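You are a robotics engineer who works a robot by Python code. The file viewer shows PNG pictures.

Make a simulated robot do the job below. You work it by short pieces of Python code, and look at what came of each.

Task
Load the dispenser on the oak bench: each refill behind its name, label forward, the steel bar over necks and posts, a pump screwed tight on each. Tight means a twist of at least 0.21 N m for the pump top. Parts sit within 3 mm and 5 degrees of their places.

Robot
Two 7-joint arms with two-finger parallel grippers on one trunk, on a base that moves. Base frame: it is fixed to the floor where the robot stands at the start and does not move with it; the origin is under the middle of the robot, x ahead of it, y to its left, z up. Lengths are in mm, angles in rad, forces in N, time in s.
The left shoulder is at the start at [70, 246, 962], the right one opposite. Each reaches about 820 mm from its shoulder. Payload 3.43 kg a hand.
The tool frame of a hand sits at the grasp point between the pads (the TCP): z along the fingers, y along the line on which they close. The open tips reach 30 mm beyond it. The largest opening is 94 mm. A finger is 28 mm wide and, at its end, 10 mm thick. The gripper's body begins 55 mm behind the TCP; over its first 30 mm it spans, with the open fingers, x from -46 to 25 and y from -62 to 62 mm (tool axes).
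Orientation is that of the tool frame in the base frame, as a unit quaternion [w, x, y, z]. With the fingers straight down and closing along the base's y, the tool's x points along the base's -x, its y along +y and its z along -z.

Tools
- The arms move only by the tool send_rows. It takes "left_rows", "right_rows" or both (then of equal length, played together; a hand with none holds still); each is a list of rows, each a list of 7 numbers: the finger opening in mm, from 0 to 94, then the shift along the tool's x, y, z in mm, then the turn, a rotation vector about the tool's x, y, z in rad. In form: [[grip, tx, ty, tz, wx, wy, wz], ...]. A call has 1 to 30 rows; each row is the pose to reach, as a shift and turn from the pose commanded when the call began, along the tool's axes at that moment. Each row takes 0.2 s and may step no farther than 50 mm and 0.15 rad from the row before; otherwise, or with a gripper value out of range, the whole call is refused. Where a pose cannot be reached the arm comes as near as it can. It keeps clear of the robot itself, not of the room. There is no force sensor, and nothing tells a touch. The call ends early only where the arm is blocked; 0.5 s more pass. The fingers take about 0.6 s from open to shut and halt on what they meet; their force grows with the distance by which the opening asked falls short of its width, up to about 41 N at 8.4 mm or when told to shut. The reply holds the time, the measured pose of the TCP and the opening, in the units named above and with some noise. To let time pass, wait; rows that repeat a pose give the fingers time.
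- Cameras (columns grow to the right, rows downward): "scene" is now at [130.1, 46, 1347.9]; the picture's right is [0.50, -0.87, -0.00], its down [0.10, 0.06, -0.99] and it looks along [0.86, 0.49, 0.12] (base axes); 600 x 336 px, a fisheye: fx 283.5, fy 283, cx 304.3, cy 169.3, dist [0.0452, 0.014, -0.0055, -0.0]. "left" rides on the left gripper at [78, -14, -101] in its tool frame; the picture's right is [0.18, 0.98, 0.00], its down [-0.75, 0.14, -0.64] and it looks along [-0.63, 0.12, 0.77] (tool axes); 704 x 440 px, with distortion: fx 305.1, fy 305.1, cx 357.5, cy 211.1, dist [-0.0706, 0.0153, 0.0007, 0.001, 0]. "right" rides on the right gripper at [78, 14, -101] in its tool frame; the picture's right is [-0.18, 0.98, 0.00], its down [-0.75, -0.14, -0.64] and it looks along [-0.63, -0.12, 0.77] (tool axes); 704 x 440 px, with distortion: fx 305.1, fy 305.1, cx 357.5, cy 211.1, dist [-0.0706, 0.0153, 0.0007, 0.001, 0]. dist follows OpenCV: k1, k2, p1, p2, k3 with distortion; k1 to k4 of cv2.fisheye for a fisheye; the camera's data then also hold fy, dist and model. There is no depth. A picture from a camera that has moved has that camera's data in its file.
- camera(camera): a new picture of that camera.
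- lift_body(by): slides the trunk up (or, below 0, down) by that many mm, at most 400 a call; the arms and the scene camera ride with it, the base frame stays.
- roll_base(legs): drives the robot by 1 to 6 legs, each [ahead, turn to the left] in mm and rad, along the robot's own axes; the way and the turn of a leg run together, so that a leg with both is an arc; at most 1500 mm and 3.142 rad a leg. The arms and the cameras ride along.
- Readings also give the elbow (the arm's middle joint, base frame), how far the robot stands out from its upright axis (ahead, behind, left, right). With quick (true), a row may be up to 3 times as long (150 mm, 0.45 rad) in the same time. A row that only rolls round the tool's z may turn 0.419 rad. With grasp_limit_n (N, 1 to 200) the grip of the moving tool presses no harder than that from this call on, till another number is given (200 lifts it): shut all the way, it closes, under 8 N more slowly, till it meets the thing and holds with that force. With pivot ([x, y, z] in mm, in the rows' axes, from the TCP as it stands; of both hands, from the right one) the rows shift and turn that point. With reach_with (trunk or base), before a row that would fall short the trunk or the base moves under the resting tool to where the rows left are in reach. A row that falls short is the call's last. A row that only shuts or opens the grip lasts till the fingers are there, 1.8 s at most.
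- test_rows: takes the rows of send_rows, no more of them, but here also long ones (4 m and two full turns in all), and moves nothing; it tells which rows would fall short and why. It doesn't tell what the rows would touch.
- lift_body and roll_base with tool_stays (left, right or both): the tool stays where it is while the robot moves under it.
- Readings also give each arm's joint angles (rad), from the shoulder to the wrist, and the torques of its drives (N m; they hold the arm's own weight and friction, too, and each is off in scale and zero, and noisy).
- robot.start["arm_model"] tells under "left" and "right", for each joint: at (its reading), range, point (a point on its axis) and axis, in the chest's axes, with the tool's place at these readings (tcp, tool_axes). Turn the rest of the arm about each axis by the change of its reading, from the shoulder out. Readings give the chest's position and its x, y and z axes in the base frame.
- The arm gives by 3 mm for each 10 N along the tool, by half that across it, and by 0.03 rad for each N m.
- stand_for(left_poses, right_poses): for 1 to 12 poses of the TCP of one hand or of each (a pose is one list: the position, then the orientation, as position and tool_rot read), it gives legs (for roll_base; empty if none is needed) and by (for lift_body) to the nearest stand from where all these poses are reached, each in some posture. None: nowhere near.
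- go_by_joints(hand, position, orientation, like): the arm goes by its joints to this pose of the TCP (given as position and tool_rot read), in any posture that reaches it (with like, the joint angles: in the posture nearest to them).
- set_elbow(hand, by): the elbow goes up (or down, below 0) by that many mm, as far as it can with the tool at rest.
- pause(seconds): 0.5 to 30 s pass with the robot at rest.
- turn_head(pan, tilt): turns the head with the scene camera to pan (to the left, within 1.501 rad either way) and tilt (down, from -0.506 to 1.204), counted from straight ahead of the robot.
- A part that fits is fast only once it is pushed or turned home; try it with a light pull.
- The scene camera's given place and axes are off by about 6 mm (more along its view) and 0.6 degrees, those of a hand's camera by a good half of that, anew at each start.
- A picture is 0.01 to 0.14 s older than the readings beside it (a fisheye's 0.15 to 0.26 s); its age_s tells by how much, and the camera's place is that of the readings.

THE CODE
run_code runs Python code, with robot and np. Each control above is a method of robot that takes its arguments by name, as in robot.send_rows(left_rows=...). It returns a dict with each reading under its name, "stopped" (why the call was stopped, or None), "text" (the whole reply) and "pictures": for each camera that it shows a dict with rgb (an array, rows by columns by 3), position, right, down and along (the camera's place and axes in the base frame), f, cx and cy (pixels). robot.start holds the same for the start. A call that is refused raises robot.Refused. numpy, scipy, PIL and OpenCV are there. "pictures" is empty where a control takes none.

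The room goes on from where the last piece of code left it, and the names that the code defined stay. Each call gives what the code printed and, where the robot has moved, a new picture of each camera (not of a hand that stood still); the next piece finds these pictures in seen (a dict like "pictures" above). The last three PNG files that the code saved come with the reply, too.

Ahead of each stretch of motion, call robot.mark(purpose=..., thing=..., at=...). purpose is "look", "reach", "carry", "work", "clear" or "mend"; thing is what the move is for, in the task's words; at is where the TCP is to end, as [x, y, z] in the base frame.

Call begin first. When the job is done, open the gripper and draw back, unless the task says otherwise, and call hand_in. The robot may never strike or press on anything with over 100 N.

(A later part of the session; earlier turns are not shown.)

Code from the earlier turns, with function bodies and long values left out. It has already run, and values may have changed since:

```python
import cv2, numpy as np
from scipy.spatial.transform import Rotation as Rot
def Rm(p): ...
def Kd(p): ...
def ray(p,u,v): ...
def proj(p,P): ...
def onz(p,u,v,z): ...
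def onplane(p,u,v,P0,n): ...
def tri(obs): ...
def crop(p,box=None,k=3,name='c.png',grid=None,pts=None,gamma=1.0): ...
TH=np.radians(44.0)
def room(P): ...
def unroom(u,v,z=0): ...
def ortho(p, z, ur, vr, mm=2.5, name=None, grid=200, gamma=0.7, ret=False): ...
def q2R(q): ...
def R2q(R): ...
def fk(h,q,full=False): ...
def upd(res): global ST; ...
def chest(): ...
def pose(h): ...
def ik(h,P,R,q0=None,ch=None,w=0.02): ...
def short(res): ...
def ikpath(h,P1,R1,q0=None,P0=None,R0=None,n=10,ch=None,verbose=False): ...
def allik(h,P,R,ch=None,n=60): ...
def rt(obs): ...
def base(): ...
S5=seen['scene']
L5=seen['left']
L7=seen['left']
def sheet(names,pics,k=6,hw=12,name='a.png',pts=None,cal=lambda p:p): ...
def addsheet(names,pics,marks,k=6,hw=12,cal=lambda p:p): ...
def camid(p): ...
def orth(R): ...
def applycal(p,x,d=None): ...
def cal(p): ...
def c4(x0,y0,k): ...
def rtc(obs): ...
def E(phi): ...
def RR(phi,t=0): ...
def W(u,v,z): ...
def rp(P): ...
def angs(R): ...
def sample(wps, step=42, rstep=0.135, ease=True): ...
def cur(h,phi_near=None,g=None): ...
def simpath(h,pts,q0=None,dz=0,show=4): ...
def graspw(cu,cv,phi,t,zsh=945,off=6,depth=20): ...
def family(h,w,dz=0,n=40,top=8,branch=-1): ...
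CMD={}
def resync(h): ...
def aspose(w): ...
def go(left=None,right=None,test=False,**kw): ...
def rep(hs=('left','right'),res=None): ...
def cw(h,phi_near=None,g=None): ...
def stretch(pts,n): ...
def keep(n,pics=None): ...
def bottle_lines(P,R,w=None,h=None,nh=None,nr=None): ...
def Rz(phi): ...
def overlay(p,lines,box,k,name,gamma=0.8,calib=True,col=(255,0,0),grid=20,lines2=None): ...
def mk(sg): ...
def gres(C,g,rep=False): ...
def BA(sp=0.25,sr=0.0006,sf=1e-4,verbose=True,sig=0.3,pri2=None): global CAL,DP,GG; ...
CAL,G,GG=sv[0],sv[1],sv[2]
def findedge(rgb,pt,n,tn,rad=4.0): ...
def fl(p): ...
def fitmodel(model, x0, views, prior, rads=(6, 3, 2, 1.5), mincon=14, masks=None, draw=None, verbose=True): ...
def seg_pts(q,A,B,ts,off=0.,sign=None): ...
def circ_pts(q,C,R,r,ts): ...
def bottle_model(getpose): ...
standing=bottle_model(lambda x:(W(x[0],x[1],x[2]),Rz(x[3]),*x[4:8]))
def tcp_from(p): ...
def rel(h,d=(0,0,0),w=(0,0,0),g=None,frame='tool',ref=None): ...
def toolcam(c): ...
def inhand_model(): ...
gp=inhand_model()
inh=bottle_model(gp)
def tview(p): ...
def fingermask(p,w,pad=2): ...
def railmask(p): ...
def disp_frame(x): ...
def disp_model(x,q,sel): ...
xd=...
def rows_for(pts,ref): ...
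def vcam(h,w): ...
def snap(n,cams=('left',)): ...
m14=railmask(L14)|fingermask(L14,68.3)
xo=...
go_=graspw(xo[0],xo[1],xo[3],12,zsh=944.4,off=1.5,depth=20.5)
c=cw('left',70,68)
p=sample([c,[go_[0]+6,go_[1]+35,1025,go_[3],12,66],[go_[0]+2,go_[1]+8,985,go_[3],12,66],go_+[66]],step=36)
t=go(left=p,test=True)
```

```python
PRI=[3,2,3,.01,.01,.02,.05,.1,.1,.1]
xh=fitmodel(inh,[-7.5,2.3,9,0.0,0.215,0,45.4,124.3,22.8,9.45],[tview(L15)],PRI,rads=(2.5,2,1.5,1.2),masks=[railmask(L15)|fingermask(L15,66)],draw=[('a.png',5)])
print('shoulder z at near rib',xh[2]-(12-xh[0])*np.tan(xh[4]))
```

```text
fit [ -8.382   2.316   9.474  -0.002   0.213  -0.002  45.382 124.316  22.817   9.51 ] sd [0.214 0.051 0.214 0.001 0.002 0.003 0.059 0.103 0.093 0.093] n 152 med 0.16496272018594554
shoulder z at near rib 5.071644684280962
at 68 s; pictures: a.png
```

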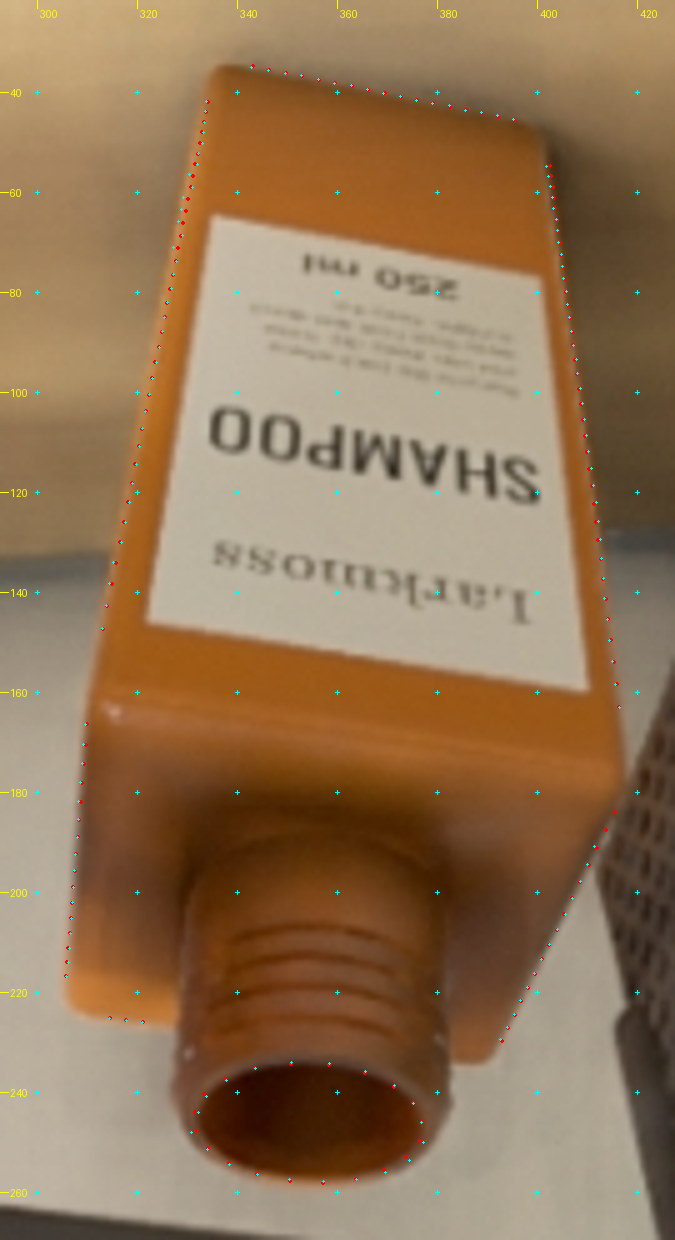

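```python
b_=rel('left',(-4,2.3,-2.5),g=54); c_=rel('left',(-4,2.3,-2.5),g=0)
r=go(left=[b_,b_,c_]); snap(16)
def fit_inh(p,x0,name='a.png',rads=(2.5,2,1.5,1.2),pri=None):
    return fitmodel(inh,x0,[tview(p)],pri or PRI,rads=rads,masks=[railmask(p)|fingermask(p,p['grip'])],draw=[(name,4)])
xh0=fit_inh(L16,np.r_[xh[0]+4,0,xh[2]+2.5,xh[3:]])
robot.mark(purpose="carry",thing="orange SHAMPOO refill",at=list(W(1652.6,-1412,965)))
r=go(left=[rel('left',(0,0,z),g=0,frame='room') for z in(5,12,20)]); snap(17)
xh1=fit_inh(L17,xh0,'b.png')
```

```text
left [ 2193.8 -1709.8   955.7] ang [75.5 12.3  0.4] g 45.5 q [1.751, 0.571, 0.379, 0.705, -0.136, -1.061, -0.23] el [ 2127. -1370.  1271.] | err [-0.4  0.8 -0.8] [-0.006 -0.005  0.004]
    tq [21.15, -1.5, 1.56, -8.59, 0.01, -0.01, 0.01] t 70.0 chest z 1253.4
fit [ -4.015   0.229  12.821   0.006   0.214   0.008  45.361 124.333  22.843   9.638] sd [0.264 0.107 0.311 0.001 0.002 0.005 0.063 0.103 0.098 0.122] n 119 med 0.14013436396350018
left [ 2195.4 -1709.8   974.9] ang [75.5 12.2  0.2] g 45.5 q [1.806, 0.578, 0.363, 0.737, -0.14, -1.087, -0.211] el [ 2129. -1365.  1283.] | err [ 1.2  0.7 -1.6] [-0.003 -0.004  0.004]
    tq [21.67, -3.37, 2.45, -9.73, 0.07, -0.04, 0.03] t 71.3 chest z 1253.9
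fit [ -3.982   0.051  12.818   0.001   0.214  -0.001  45.338 124.356  22.861   9.682] sd [0.259 0.111 0.303 0.002 0.002 0.005 0.066 0.107 0.094 0.086] n 119 med 0.19078388976545507
at 71 s; pictures: scene, left, a.png, b.png
```

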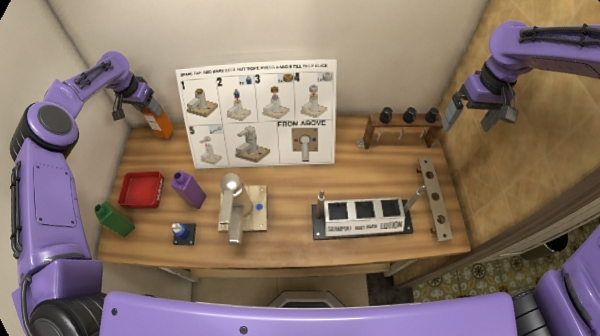

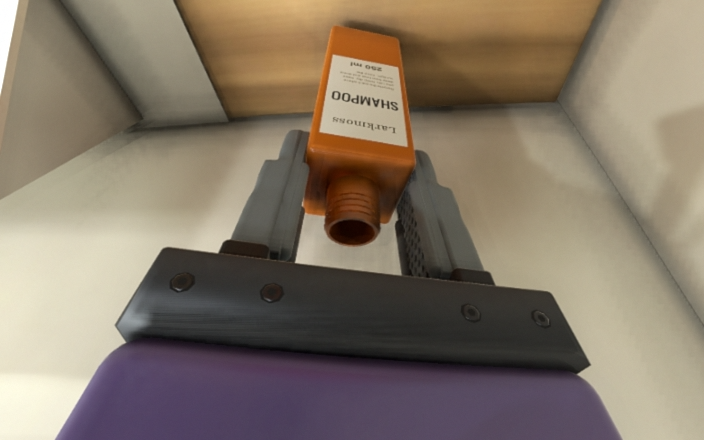

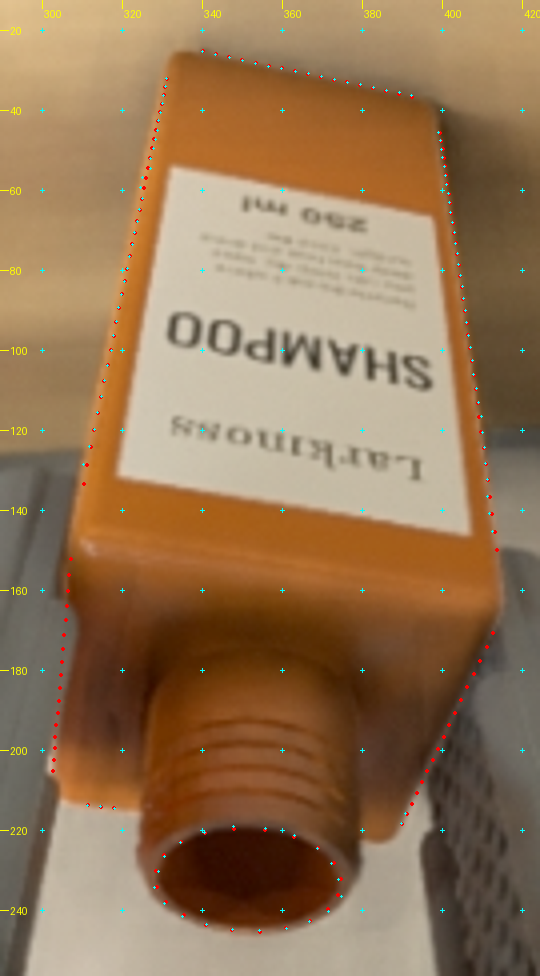

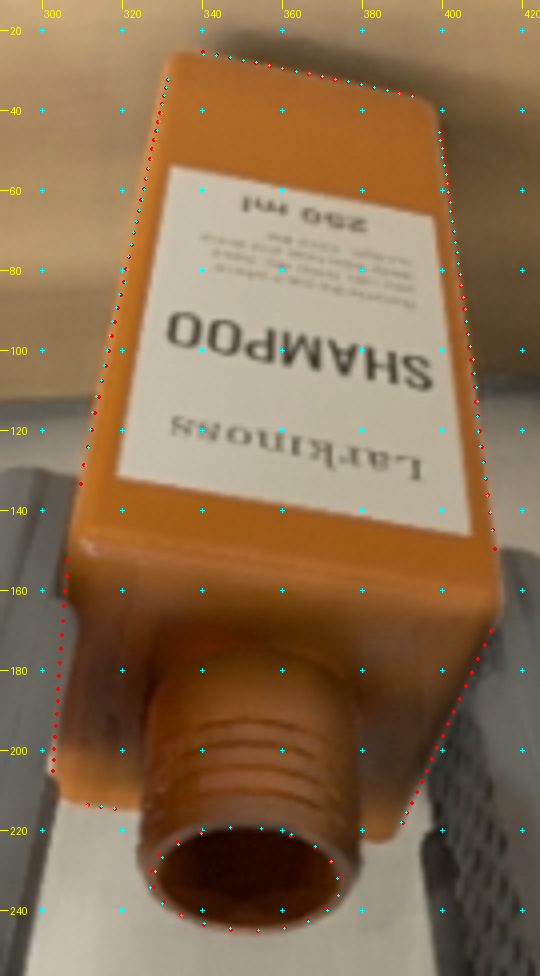

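```python
def tool_for(xin,P,Rb):
    Pi,Ri=gp(xin)[:2]; R=Rb@Ri.T; return P-R@Pi,R
def wof(PR,phi_near,g):
    P,R=PR; a=angs(R); return [*rp(P),phi_near+(a[0]-phi_near+180)%360-180,a[1],g]
def sock(k,z,x=None):
    x=xd if x is None else x; P,R=disp_frame(x); Q=P+R@[k*x[4],0,0]; Q[2]=z; return Q
hv=wof(tool_for(xh1,sock(1,877),Rz(90.7)),90,0); print(hv)
c=cw('left',75,0)
p=sample([c,[2190,-1660,1008,77,12.2,0],[2135,-1562,1020,82,12.2,0],[2040,-1555,1020,86,12.2,0],[1760,-1552,1020,90,12.2,0],[1655,-1490,1018,90.7,12.2,0],[hv[0],hv[1]-25,hv[2]+3,*hv[3:]],hv],step=32)
p=np.vstack([(np.array(c)*.6+p[0]*.4),p]); print(len(p)); simpath('left',p)
t=go(left=p,test=True)
```

```text
[np.float64(1652.4293262743088), np.float64(-1412.2108449438165), np.float64(1013.035162558737), np.float64(90.62199274038358), np.float64(12.27154326401105), 0]
26
   [ 2186. -1642.  1011.    78.    12.] [ 2.24  0.68  0.12  1.3  -0.32 -0.87 -0.1 ] err 0.0 0.0 el [ 2160. -1318.  1372.]
   [ 2107. -1558.  1020.    84.    12.] [ 2.55  0.49 -0.1   1.85 -0.41 -0.55  0.13] err 0.0 0.0 el [ 2121. -1286.  1448.]
   [ 1981. -1554.  1020.    87.    12.] [ 2.51  0.16  0.06  1.95 -0.3  -0.44  0.4 ] err 0.0 0.0 el [ 2025. -1309.  1468.]
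   [ 1854. -1553.  1020.    89.    12.] [ 2.48 -0.14  0.25  1.86 -0.15 -0.49  0.65] err 0.0 0.0 el [ 1934. -1311.  1462.]
   [ 1728. -1546.  1020.    90.    12.] [ 2.44 -0.38  0.41  1.63 -0.06 -0.64  0.94] err 0.0 0.0 el [ 1862. -1303.  1437.]
   [ 1653. -1460.  1017.    91.    12.] [ 2.44 -0.38  0.72  1.71 -0.47 -0.73  1.52] err 0.0 0.0 el [ 1856. -1296.  1440.]
   [ 1652. -1412.  1013.    91.    12.] [ 2.51 -0.38  0.81  1.84 -0.57 -0.69  1.69] err 0.0 0.0 el [ 1854. -1282.  1451.]
every row is in reach
at 71 s; pictures: scene
```

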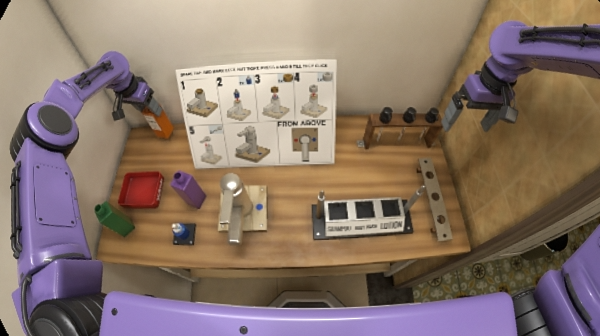

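```python
hv[2]+=8
p=sample([c,[2190,-1660,1008,77,12.2,0],[2135,-1562,1022,82,12.2,0],[2040,-1555,1023,86,12.2,0],[1760,-1552,1023,90,12.2,0],[1654,-1490,1023,90.7,12.2,0],[hv[0],hv[1]-25,hv[2]+1,*hv[3:]],hv],step=32)
p=np.vstack([(np.array(c)*.6+p[0]*.4),p])
r=go(left=p); snap(18,('left','scene'))
xh2=fit_inh(L18,xh1,'a.png')
```

```text
left [ 1653.  -1412.5  1017.5] ang [91. 12.  0.] g 45.5 q [2.203, -0.122, 0.988, 1.852, -0.976, -1.04, 2.059] el [ 1919. -1351.  1411.] | err [ 0.6 -0.3 -3.5] [-0.002  0.004 -0.006]
    tq [15.01, 8.02, 4.46, -5.59, -0.33, -0.17, 0.12] t 78.0 chest z 1254.2
fit [ -3.946   0.062  13.383   0.006   0.216   0.002  45.33  124.365  23.232   9.611] sd [0.217 0.087 0.281 0.001 0.002 0.005 0.051 0.101 0.209 0.095] n 119 med 0.14271638643775156
at 78 s; pictures: scene, left, a.png
```

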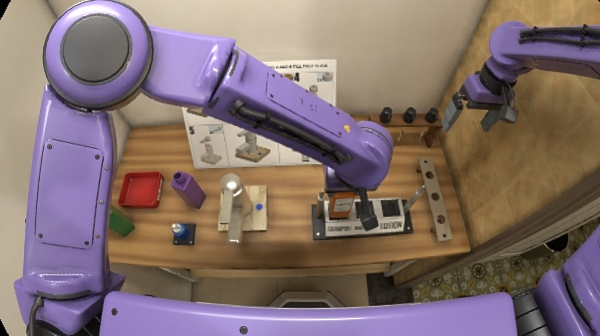

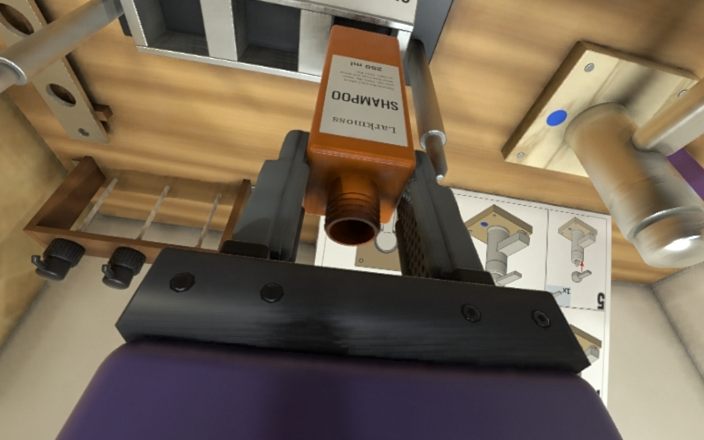

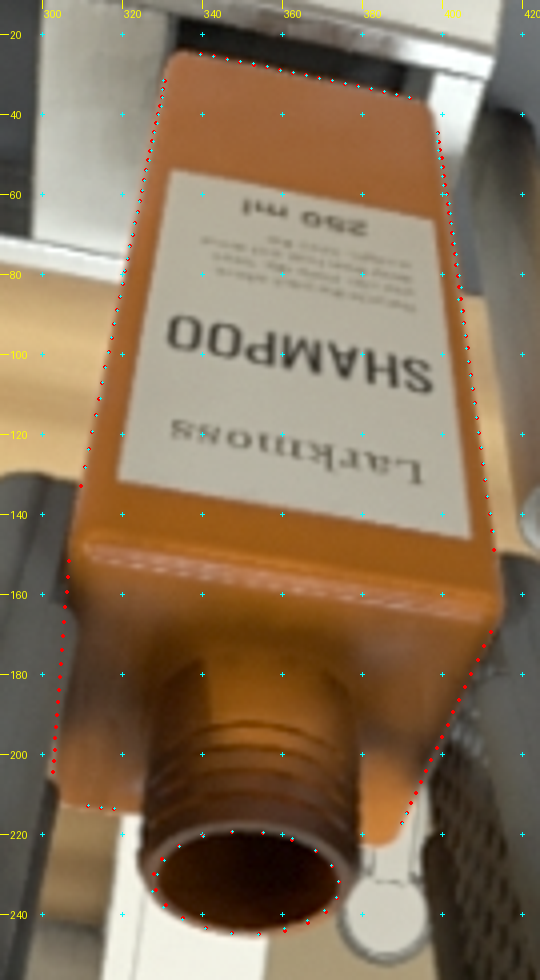

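```python
def bottlemask(q,P,R,grow=3):
    m=np.zeros(q['rgb'].shape[:2],np.uint8); a=23
    V=np.array([[sx*a,sy*a,z] for z in(0,124.5) for sx in(1,-1) for sy in(1,-1)])@R.T+P
    cv2.fillConvexPoly(m,cv2.convexHull(proj(q,V).astype(np.int32)),1)
    t=np.linspace(0,6.3,20); V=np.r_[np.c_[13*np.cos(t),13*np.sin(t),124+0*t],np.c_[13*np.cos(t),13*np.sin(t),148+0*t]]@R.T+P
    cv2.fillConvexPoly(m,cv2.convexHull(proj(q,V).astype(np.int32)),1)
    return cv2.dilate(m,np.ones((2*grow+1,2*grow+1),np.uint8))
def postmask(q):
    m=np.zeros(q['rgb'].shape[:2],np.uint8); t=np.linspace(0,6.3,20)
    for k in('tipL','tipR'):
        V=np.r_[np.c_[9*np.cos(t),9*np.sin(t),-155+0*t],np.c_[9*np.cos(t),9*np.sin(t),0*t]]+G[k]
        if ((V-q['position'])@q['along']).min()>20: cv2.fillConvexPoly(m,cv2.convexHull(proj(q,V).astype(np.int32)),1)
    return m
def held_world(p,xin):
    P,R=tcp_from(p); Pi,Ri=gp(xin)[:2]; return P+R@Pi,R@Ri
def measure_insert(p,xin,k,others=(),name='b.png',x0=None):
    q=cal(p); Pb,Rb=held_world(p,xin)
    m=railmask(p)|fingermask(p,p['grip'])|bottlemask(q,Pb,Rb)|postmask(q)
    for j in others: m|=bottlemask(q,sock(j,830.5),Rz(xd[3]))
    x=fitmodel(disp_model,xd if x0 is None else x0,[q],[3,3,2,1,.02,.1,.3,.3,.3],rads=(4,3,2,1.5),mincon=25,masks=[m],draw=[(name,5)])
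    S=sock(k,x[2],x); d=rp(Pb)-rp(S); ax=Rb[:,2]; yaw=(np.degrees(np.arctan2(Rb[1,0],Rb[0,0])-TH)-x[3]+45)%90-45
    print('foot - socket (u,v,z)',np.round(d,2),'axis lean u,v deg',np.round(np.degrees(room(ax)),2),'yaw off',round(yaw,2))
    return x,d,np.degrees(room(ax)),yaw
xd18,d,lean,yaw=measure_insert(L18,xh2,1)
crop(L18,(280,0,480,200),7,'c.png',grid=20)
```

```text
fit [ 1583.613 -1419.587   864.936     0.764    69.956    48.047    47.593     5.597     9.87 ] sd [0.161 0.216 0.457 0.078 0.02  0.146 0.189 0.119 0.283] n 98 med 0.07912311537684863
foot - socket (u,v,z) [ 0.57  2.44 17.33] axis lean u,v deg [ 0.4  -0.32] yaw off 0.01
at 78 s; pictures: b.png, c.png
```

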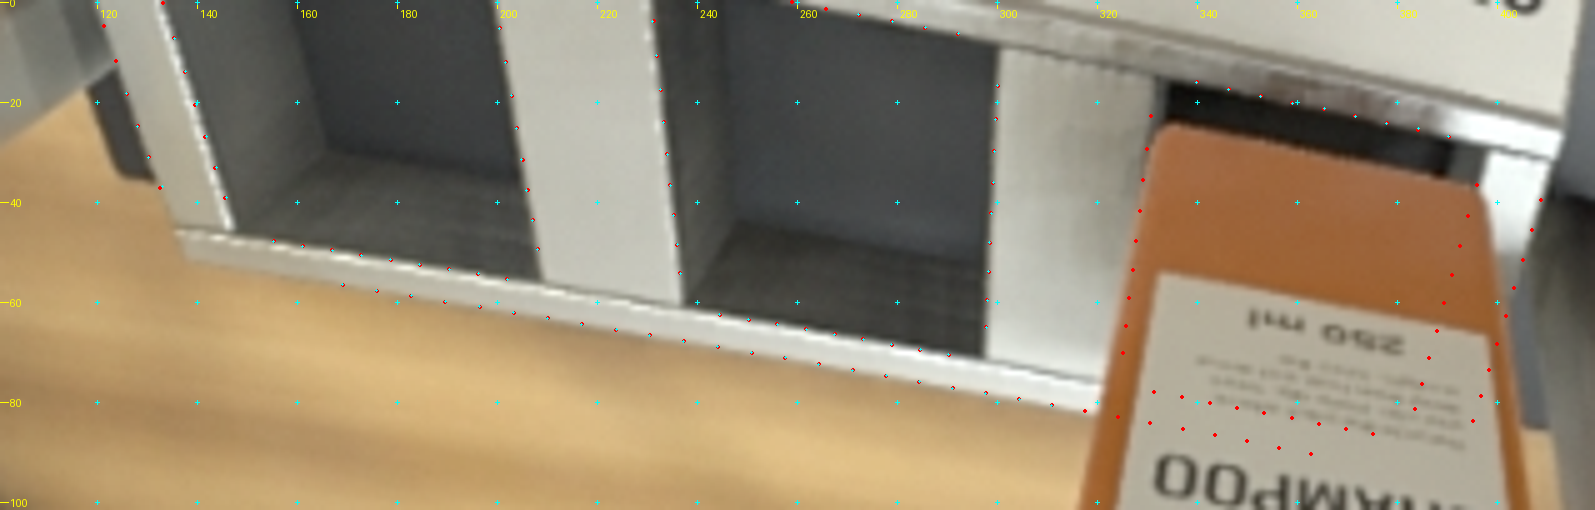

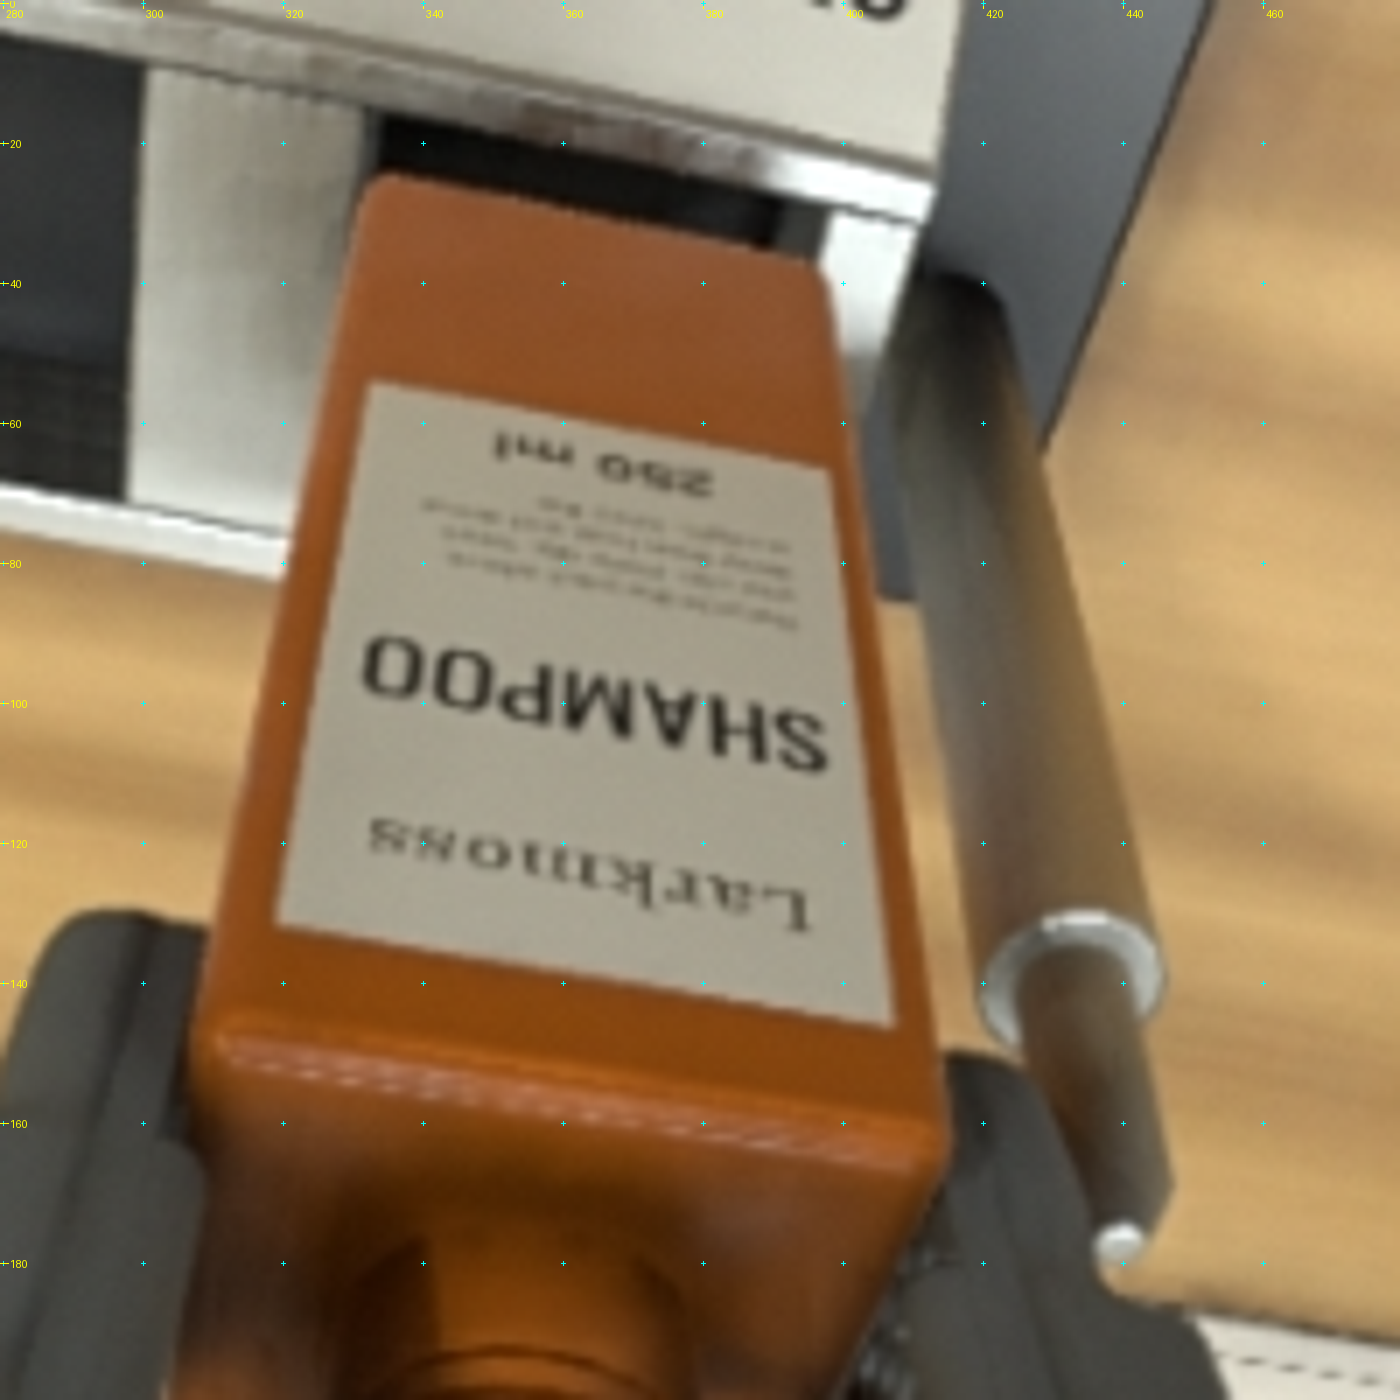

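```python
print('foot when standing',rp(held_world(L16,xh0)[0]))
xd[6]=47.6; xd[7]=5.5
def shiftrot(h,d,lean=(0,0),yaw=0,about=None,g=None,ref=None):
    # shift by d (room), and turn about the point so that the lean (deg, room u,v of the up axis) and yaw are removed
    P,R=ref or CMD[h]; w=np.radians(W(lean[1],-lean[0],-yaw)); Q=Rot.from_rotvec(w).as_matrix(); A=P if about is None else about
    return (A+Q@(P-A)+W(*d),Q@R,g)
foot=held_world(L18,xh2)[0]
r=go(left=[shiftrot('left',(-0.5,-2.1,-7),lean*.7,0,foot,0),shiftrot('left',(-0.5,-2.1,-13),lean*.7,0,foot,0)]); snap(19)
xh2=fit_inh(L19,xh2,'a.png'); xd19,d,lean,yaw=measure_insert(L19,xh2,1); crop(L19,(300,0,430,70),12,'c.png',grid=20)
```

```text
foot when standing [ 2192.83  -1714.725   818.302]
left [ 1650.1 -1415.3  1005.5] ang [90.9 12.6  0.4] g 45.5 q [2.183, -0.159, 0.962, 1.824, -0.997, -1.021, 2.065] el [ 1909. -1354.  1402.] | err [-1.2 -1.5 -2.5] [-0.003 -0.002 -0.005]
    tq [14.52, 7.28, 3.98, -6.41, -0.26, -0.26, 0.02] t 78.9 chest z 1254.3
fit [ -3.984   0.1    13.474   0.007   0.215   0.001  45.312 124.389  23.255   9.569] sd [0.217 0.091 0.273 0.001 0.002 0.005 0.06  0.107 0.097 0.085] n 119 med 0.13292505932256035
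fit [ 1582.039 -1420.597   864.354     0.789    69.956    48.05     47.63      5.593     9.883] sd [0.14  0.192 0.388 0.071 0.02  0.137 0.155 0.108 0.232] n 99 med 0.08936120822693745
foot - socket (u,v,z) [-1.32 -2.38  4.31] axis lean u,v deg [0.03 0.14] yaw off 0.01
at 79 s; pictures: scene, left, a.png, b.png, c.png
```

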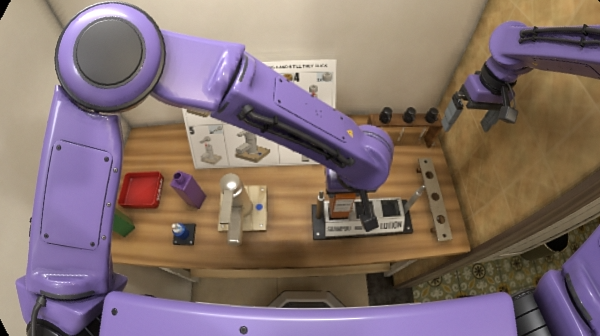

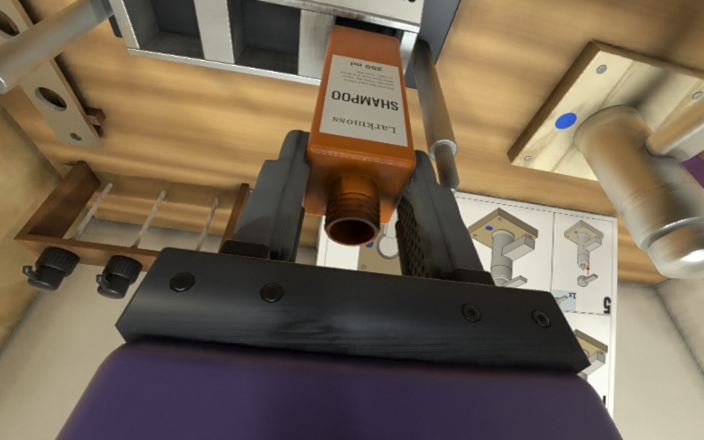

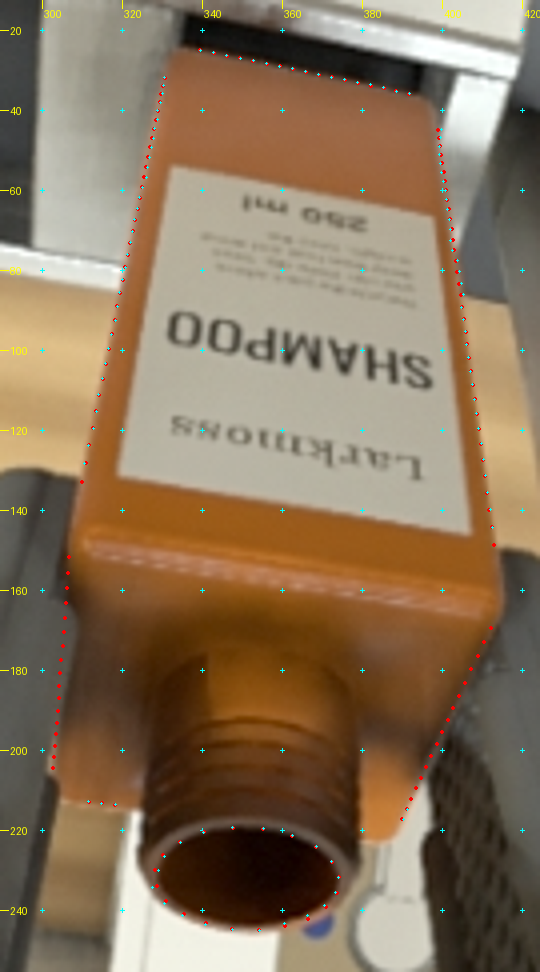

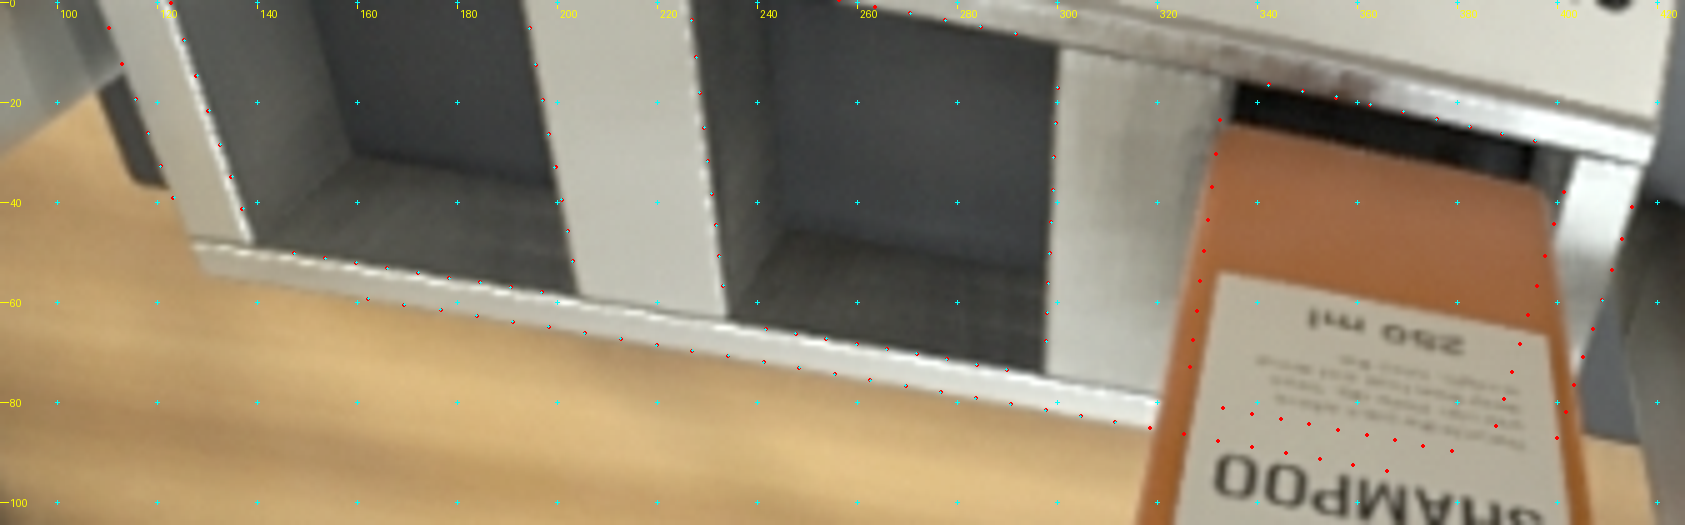

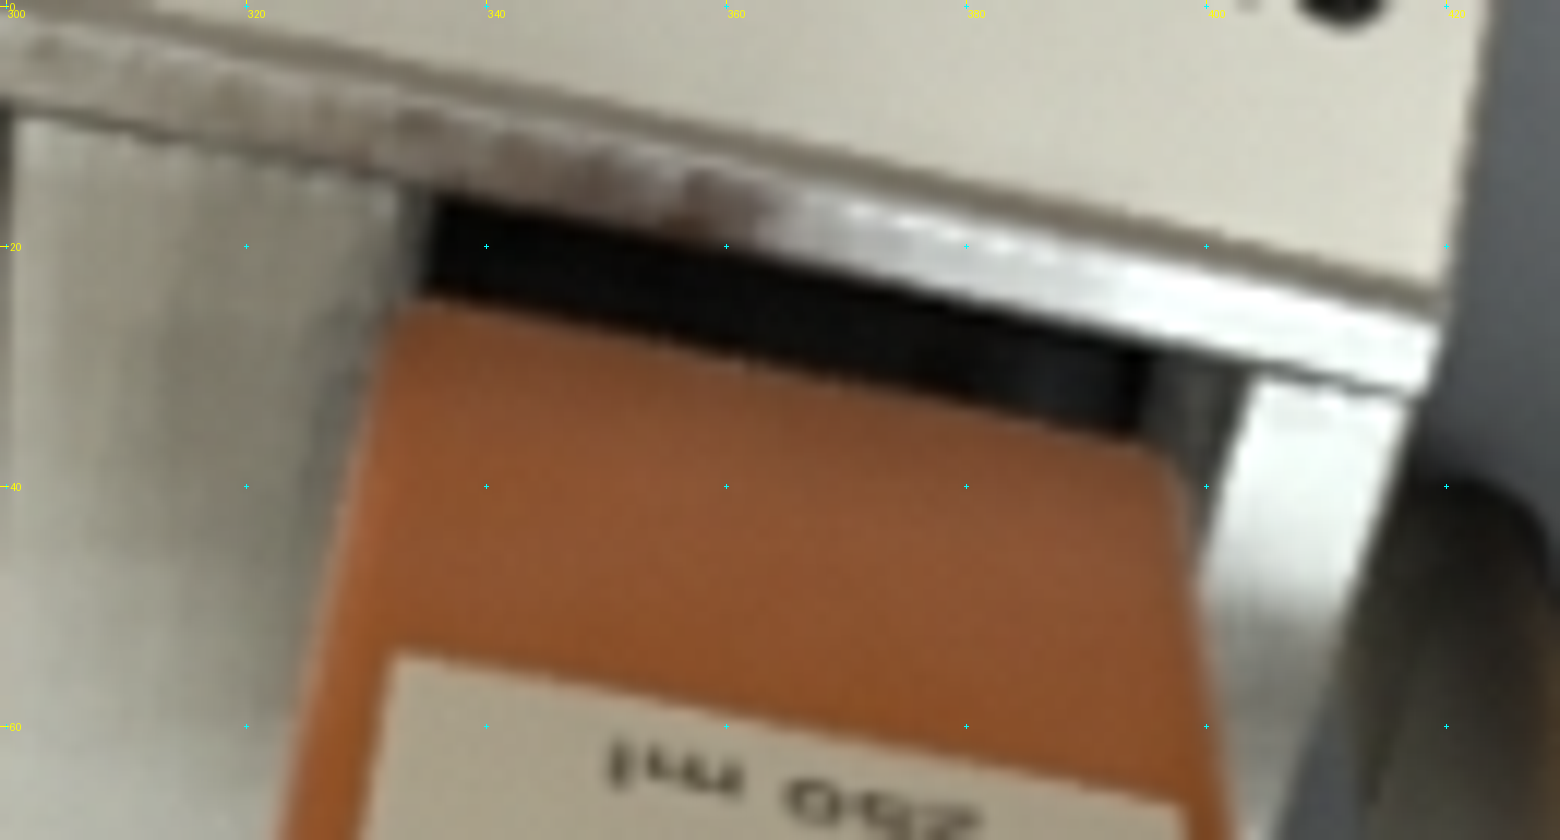

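```python
r=go(left=[shiftrot('left',(1.1,2.0,-1.5),g=0)]); snap(20)
xd20,d,lean,yaw=measure_insert(L20,xh2,1); crop(L20,(300,0,430,70),12,'c.png',grid=20)
```

```text
left [ 1651.4 -1411.4  1004.7] ang [90.9 12.6  0.4] g 45.5 q [2.187, -0.161, 0.962, 1.833, -1.0, -1.016, 2.072] el [ 1909. -1351.  1402.] | err [-0.9  0.4 -1.8] [-0.003 -0.002 -0.005]
    tq [15.27, 6.77, 4.05, -5.77, -0.38, -0.15, 0.05] t 79.5 chest z 1253.4
fit [ 1582.632 -1420.081   862.951     0.687    69.957    48.036    47.609     5.593     9.876] sd [0.147 0.206 0.402 0.084 0.02  0.135 0.145 0.107 0.274] n 93 med 0.07226722422564809
foot - socket (u,v,z) [-0.71  0.33  3.4 ] axis lean u,v deg [-0.    0.18] yaw off 0.04
at 80 s; pictures: scene, b.png, c.png
```

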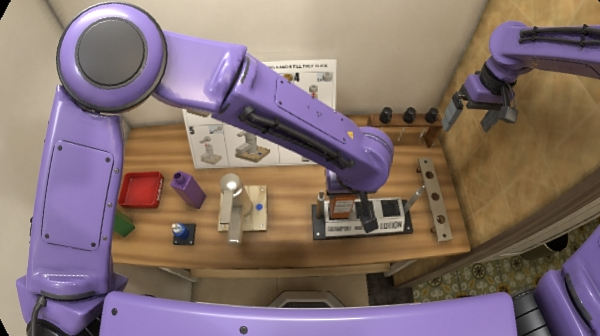

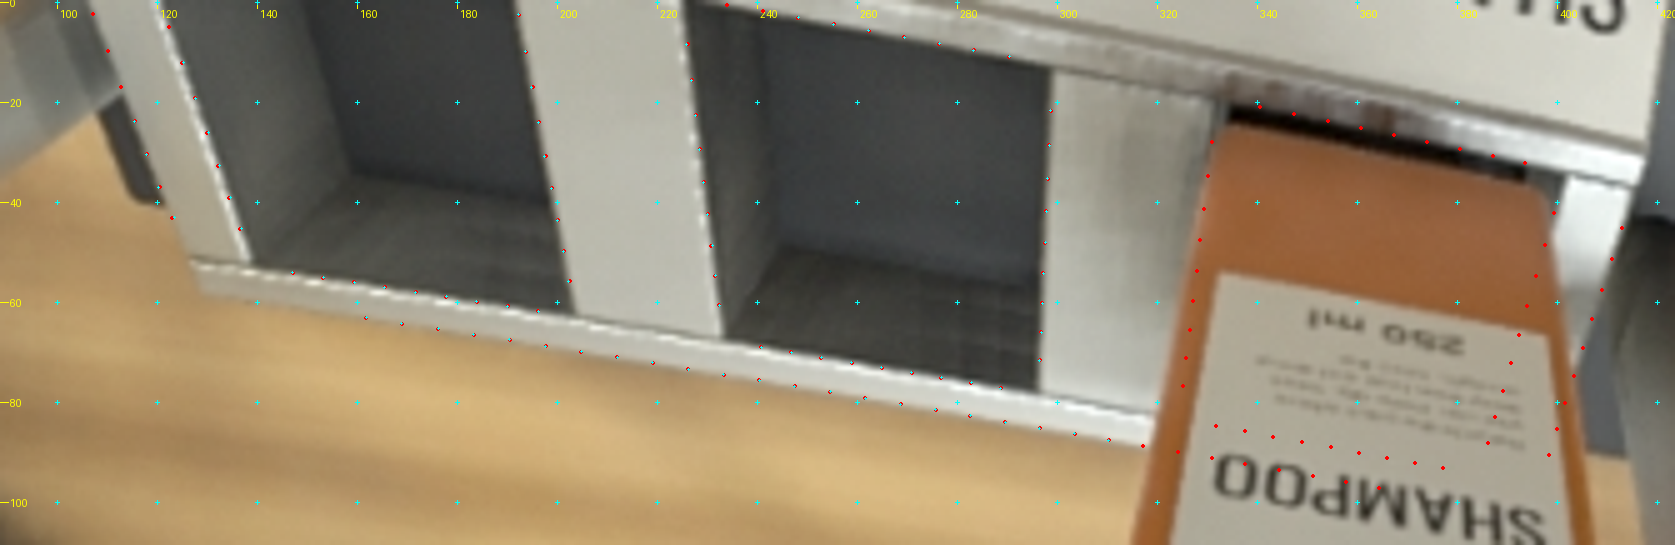

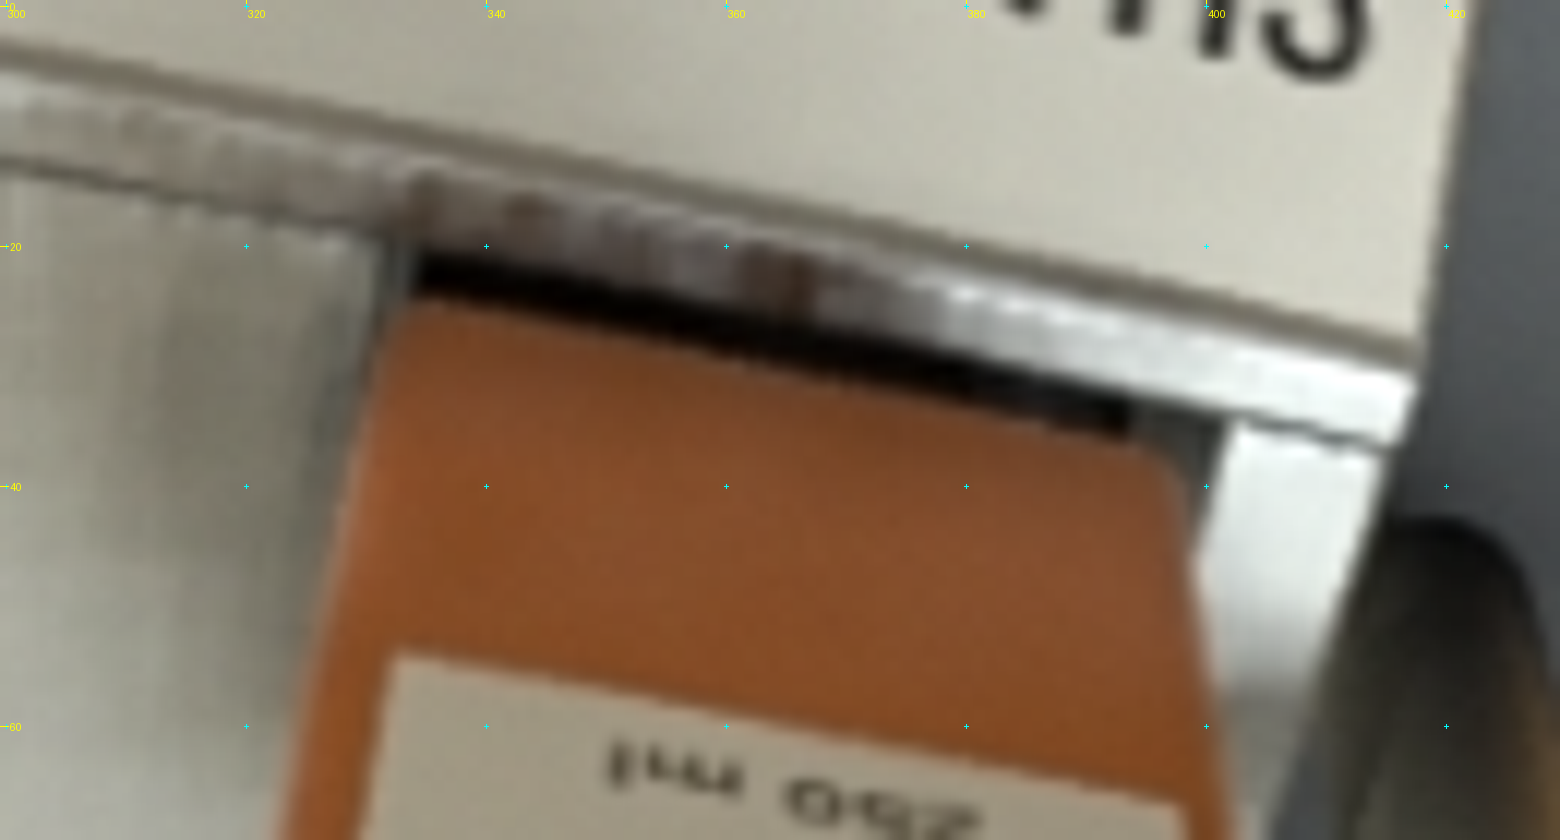

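```python
r=go(left=[shiftrot('left',(0.8,0,-2),g=0),shiftrot('left',(0.9,0.1,-6),g=0),shiftrot('left',(0.9,0.2,-11),g=0)]); snap(21)
xh3=fit_inh(L21,xh2,'a.png'); xd21,d,lean,yaw=measure_insert(L21,xh2,1); crop(L21,(290,0,480,220),6,'c.png',grid=20)
```

```text
left [ 1653.1 -1411.    993.6] ang [90.9 12.6  0.2] g 45.5 q [2.175, -0.175, 0.939, 1.833, -1.028, -0.986, 2.08] el [ 1904. -1353.  1397.] | err [-0.2  0.5 -1.9] [-0.001 -0.001 -0.006]
    tq [14.38, 7.42, 3.4, -5.71, -0.31, -0.37, 0.05] t 80.6 chest z 1253.5
fit [ -3.615   0.011  12.913   0.006   0.204   0.004  45.329 124.363  23.286   9.449] sd [0.219 0.084 0.281 0.001 0.002 0.004 0.059 0.11  0.114 0.094] n 118 med 0.15691311172128897
fit [ 1582.147 -1421.027   864.958     0.71     69.957    47.998    47.581     5.544     9.858] sd [0.138 0.181 0.332 0.083 0.02  0.127 0.132 0.105 0.254] n 95 med 0.061451972615387984
foot - socket (u,v,z) [ 0.86 -0.03 -7.86] axis lean u,v deg [0.19 0.24] yaw off -0.05
at 81 s; pictures: scene, left, a.png, b.png, c.png
```

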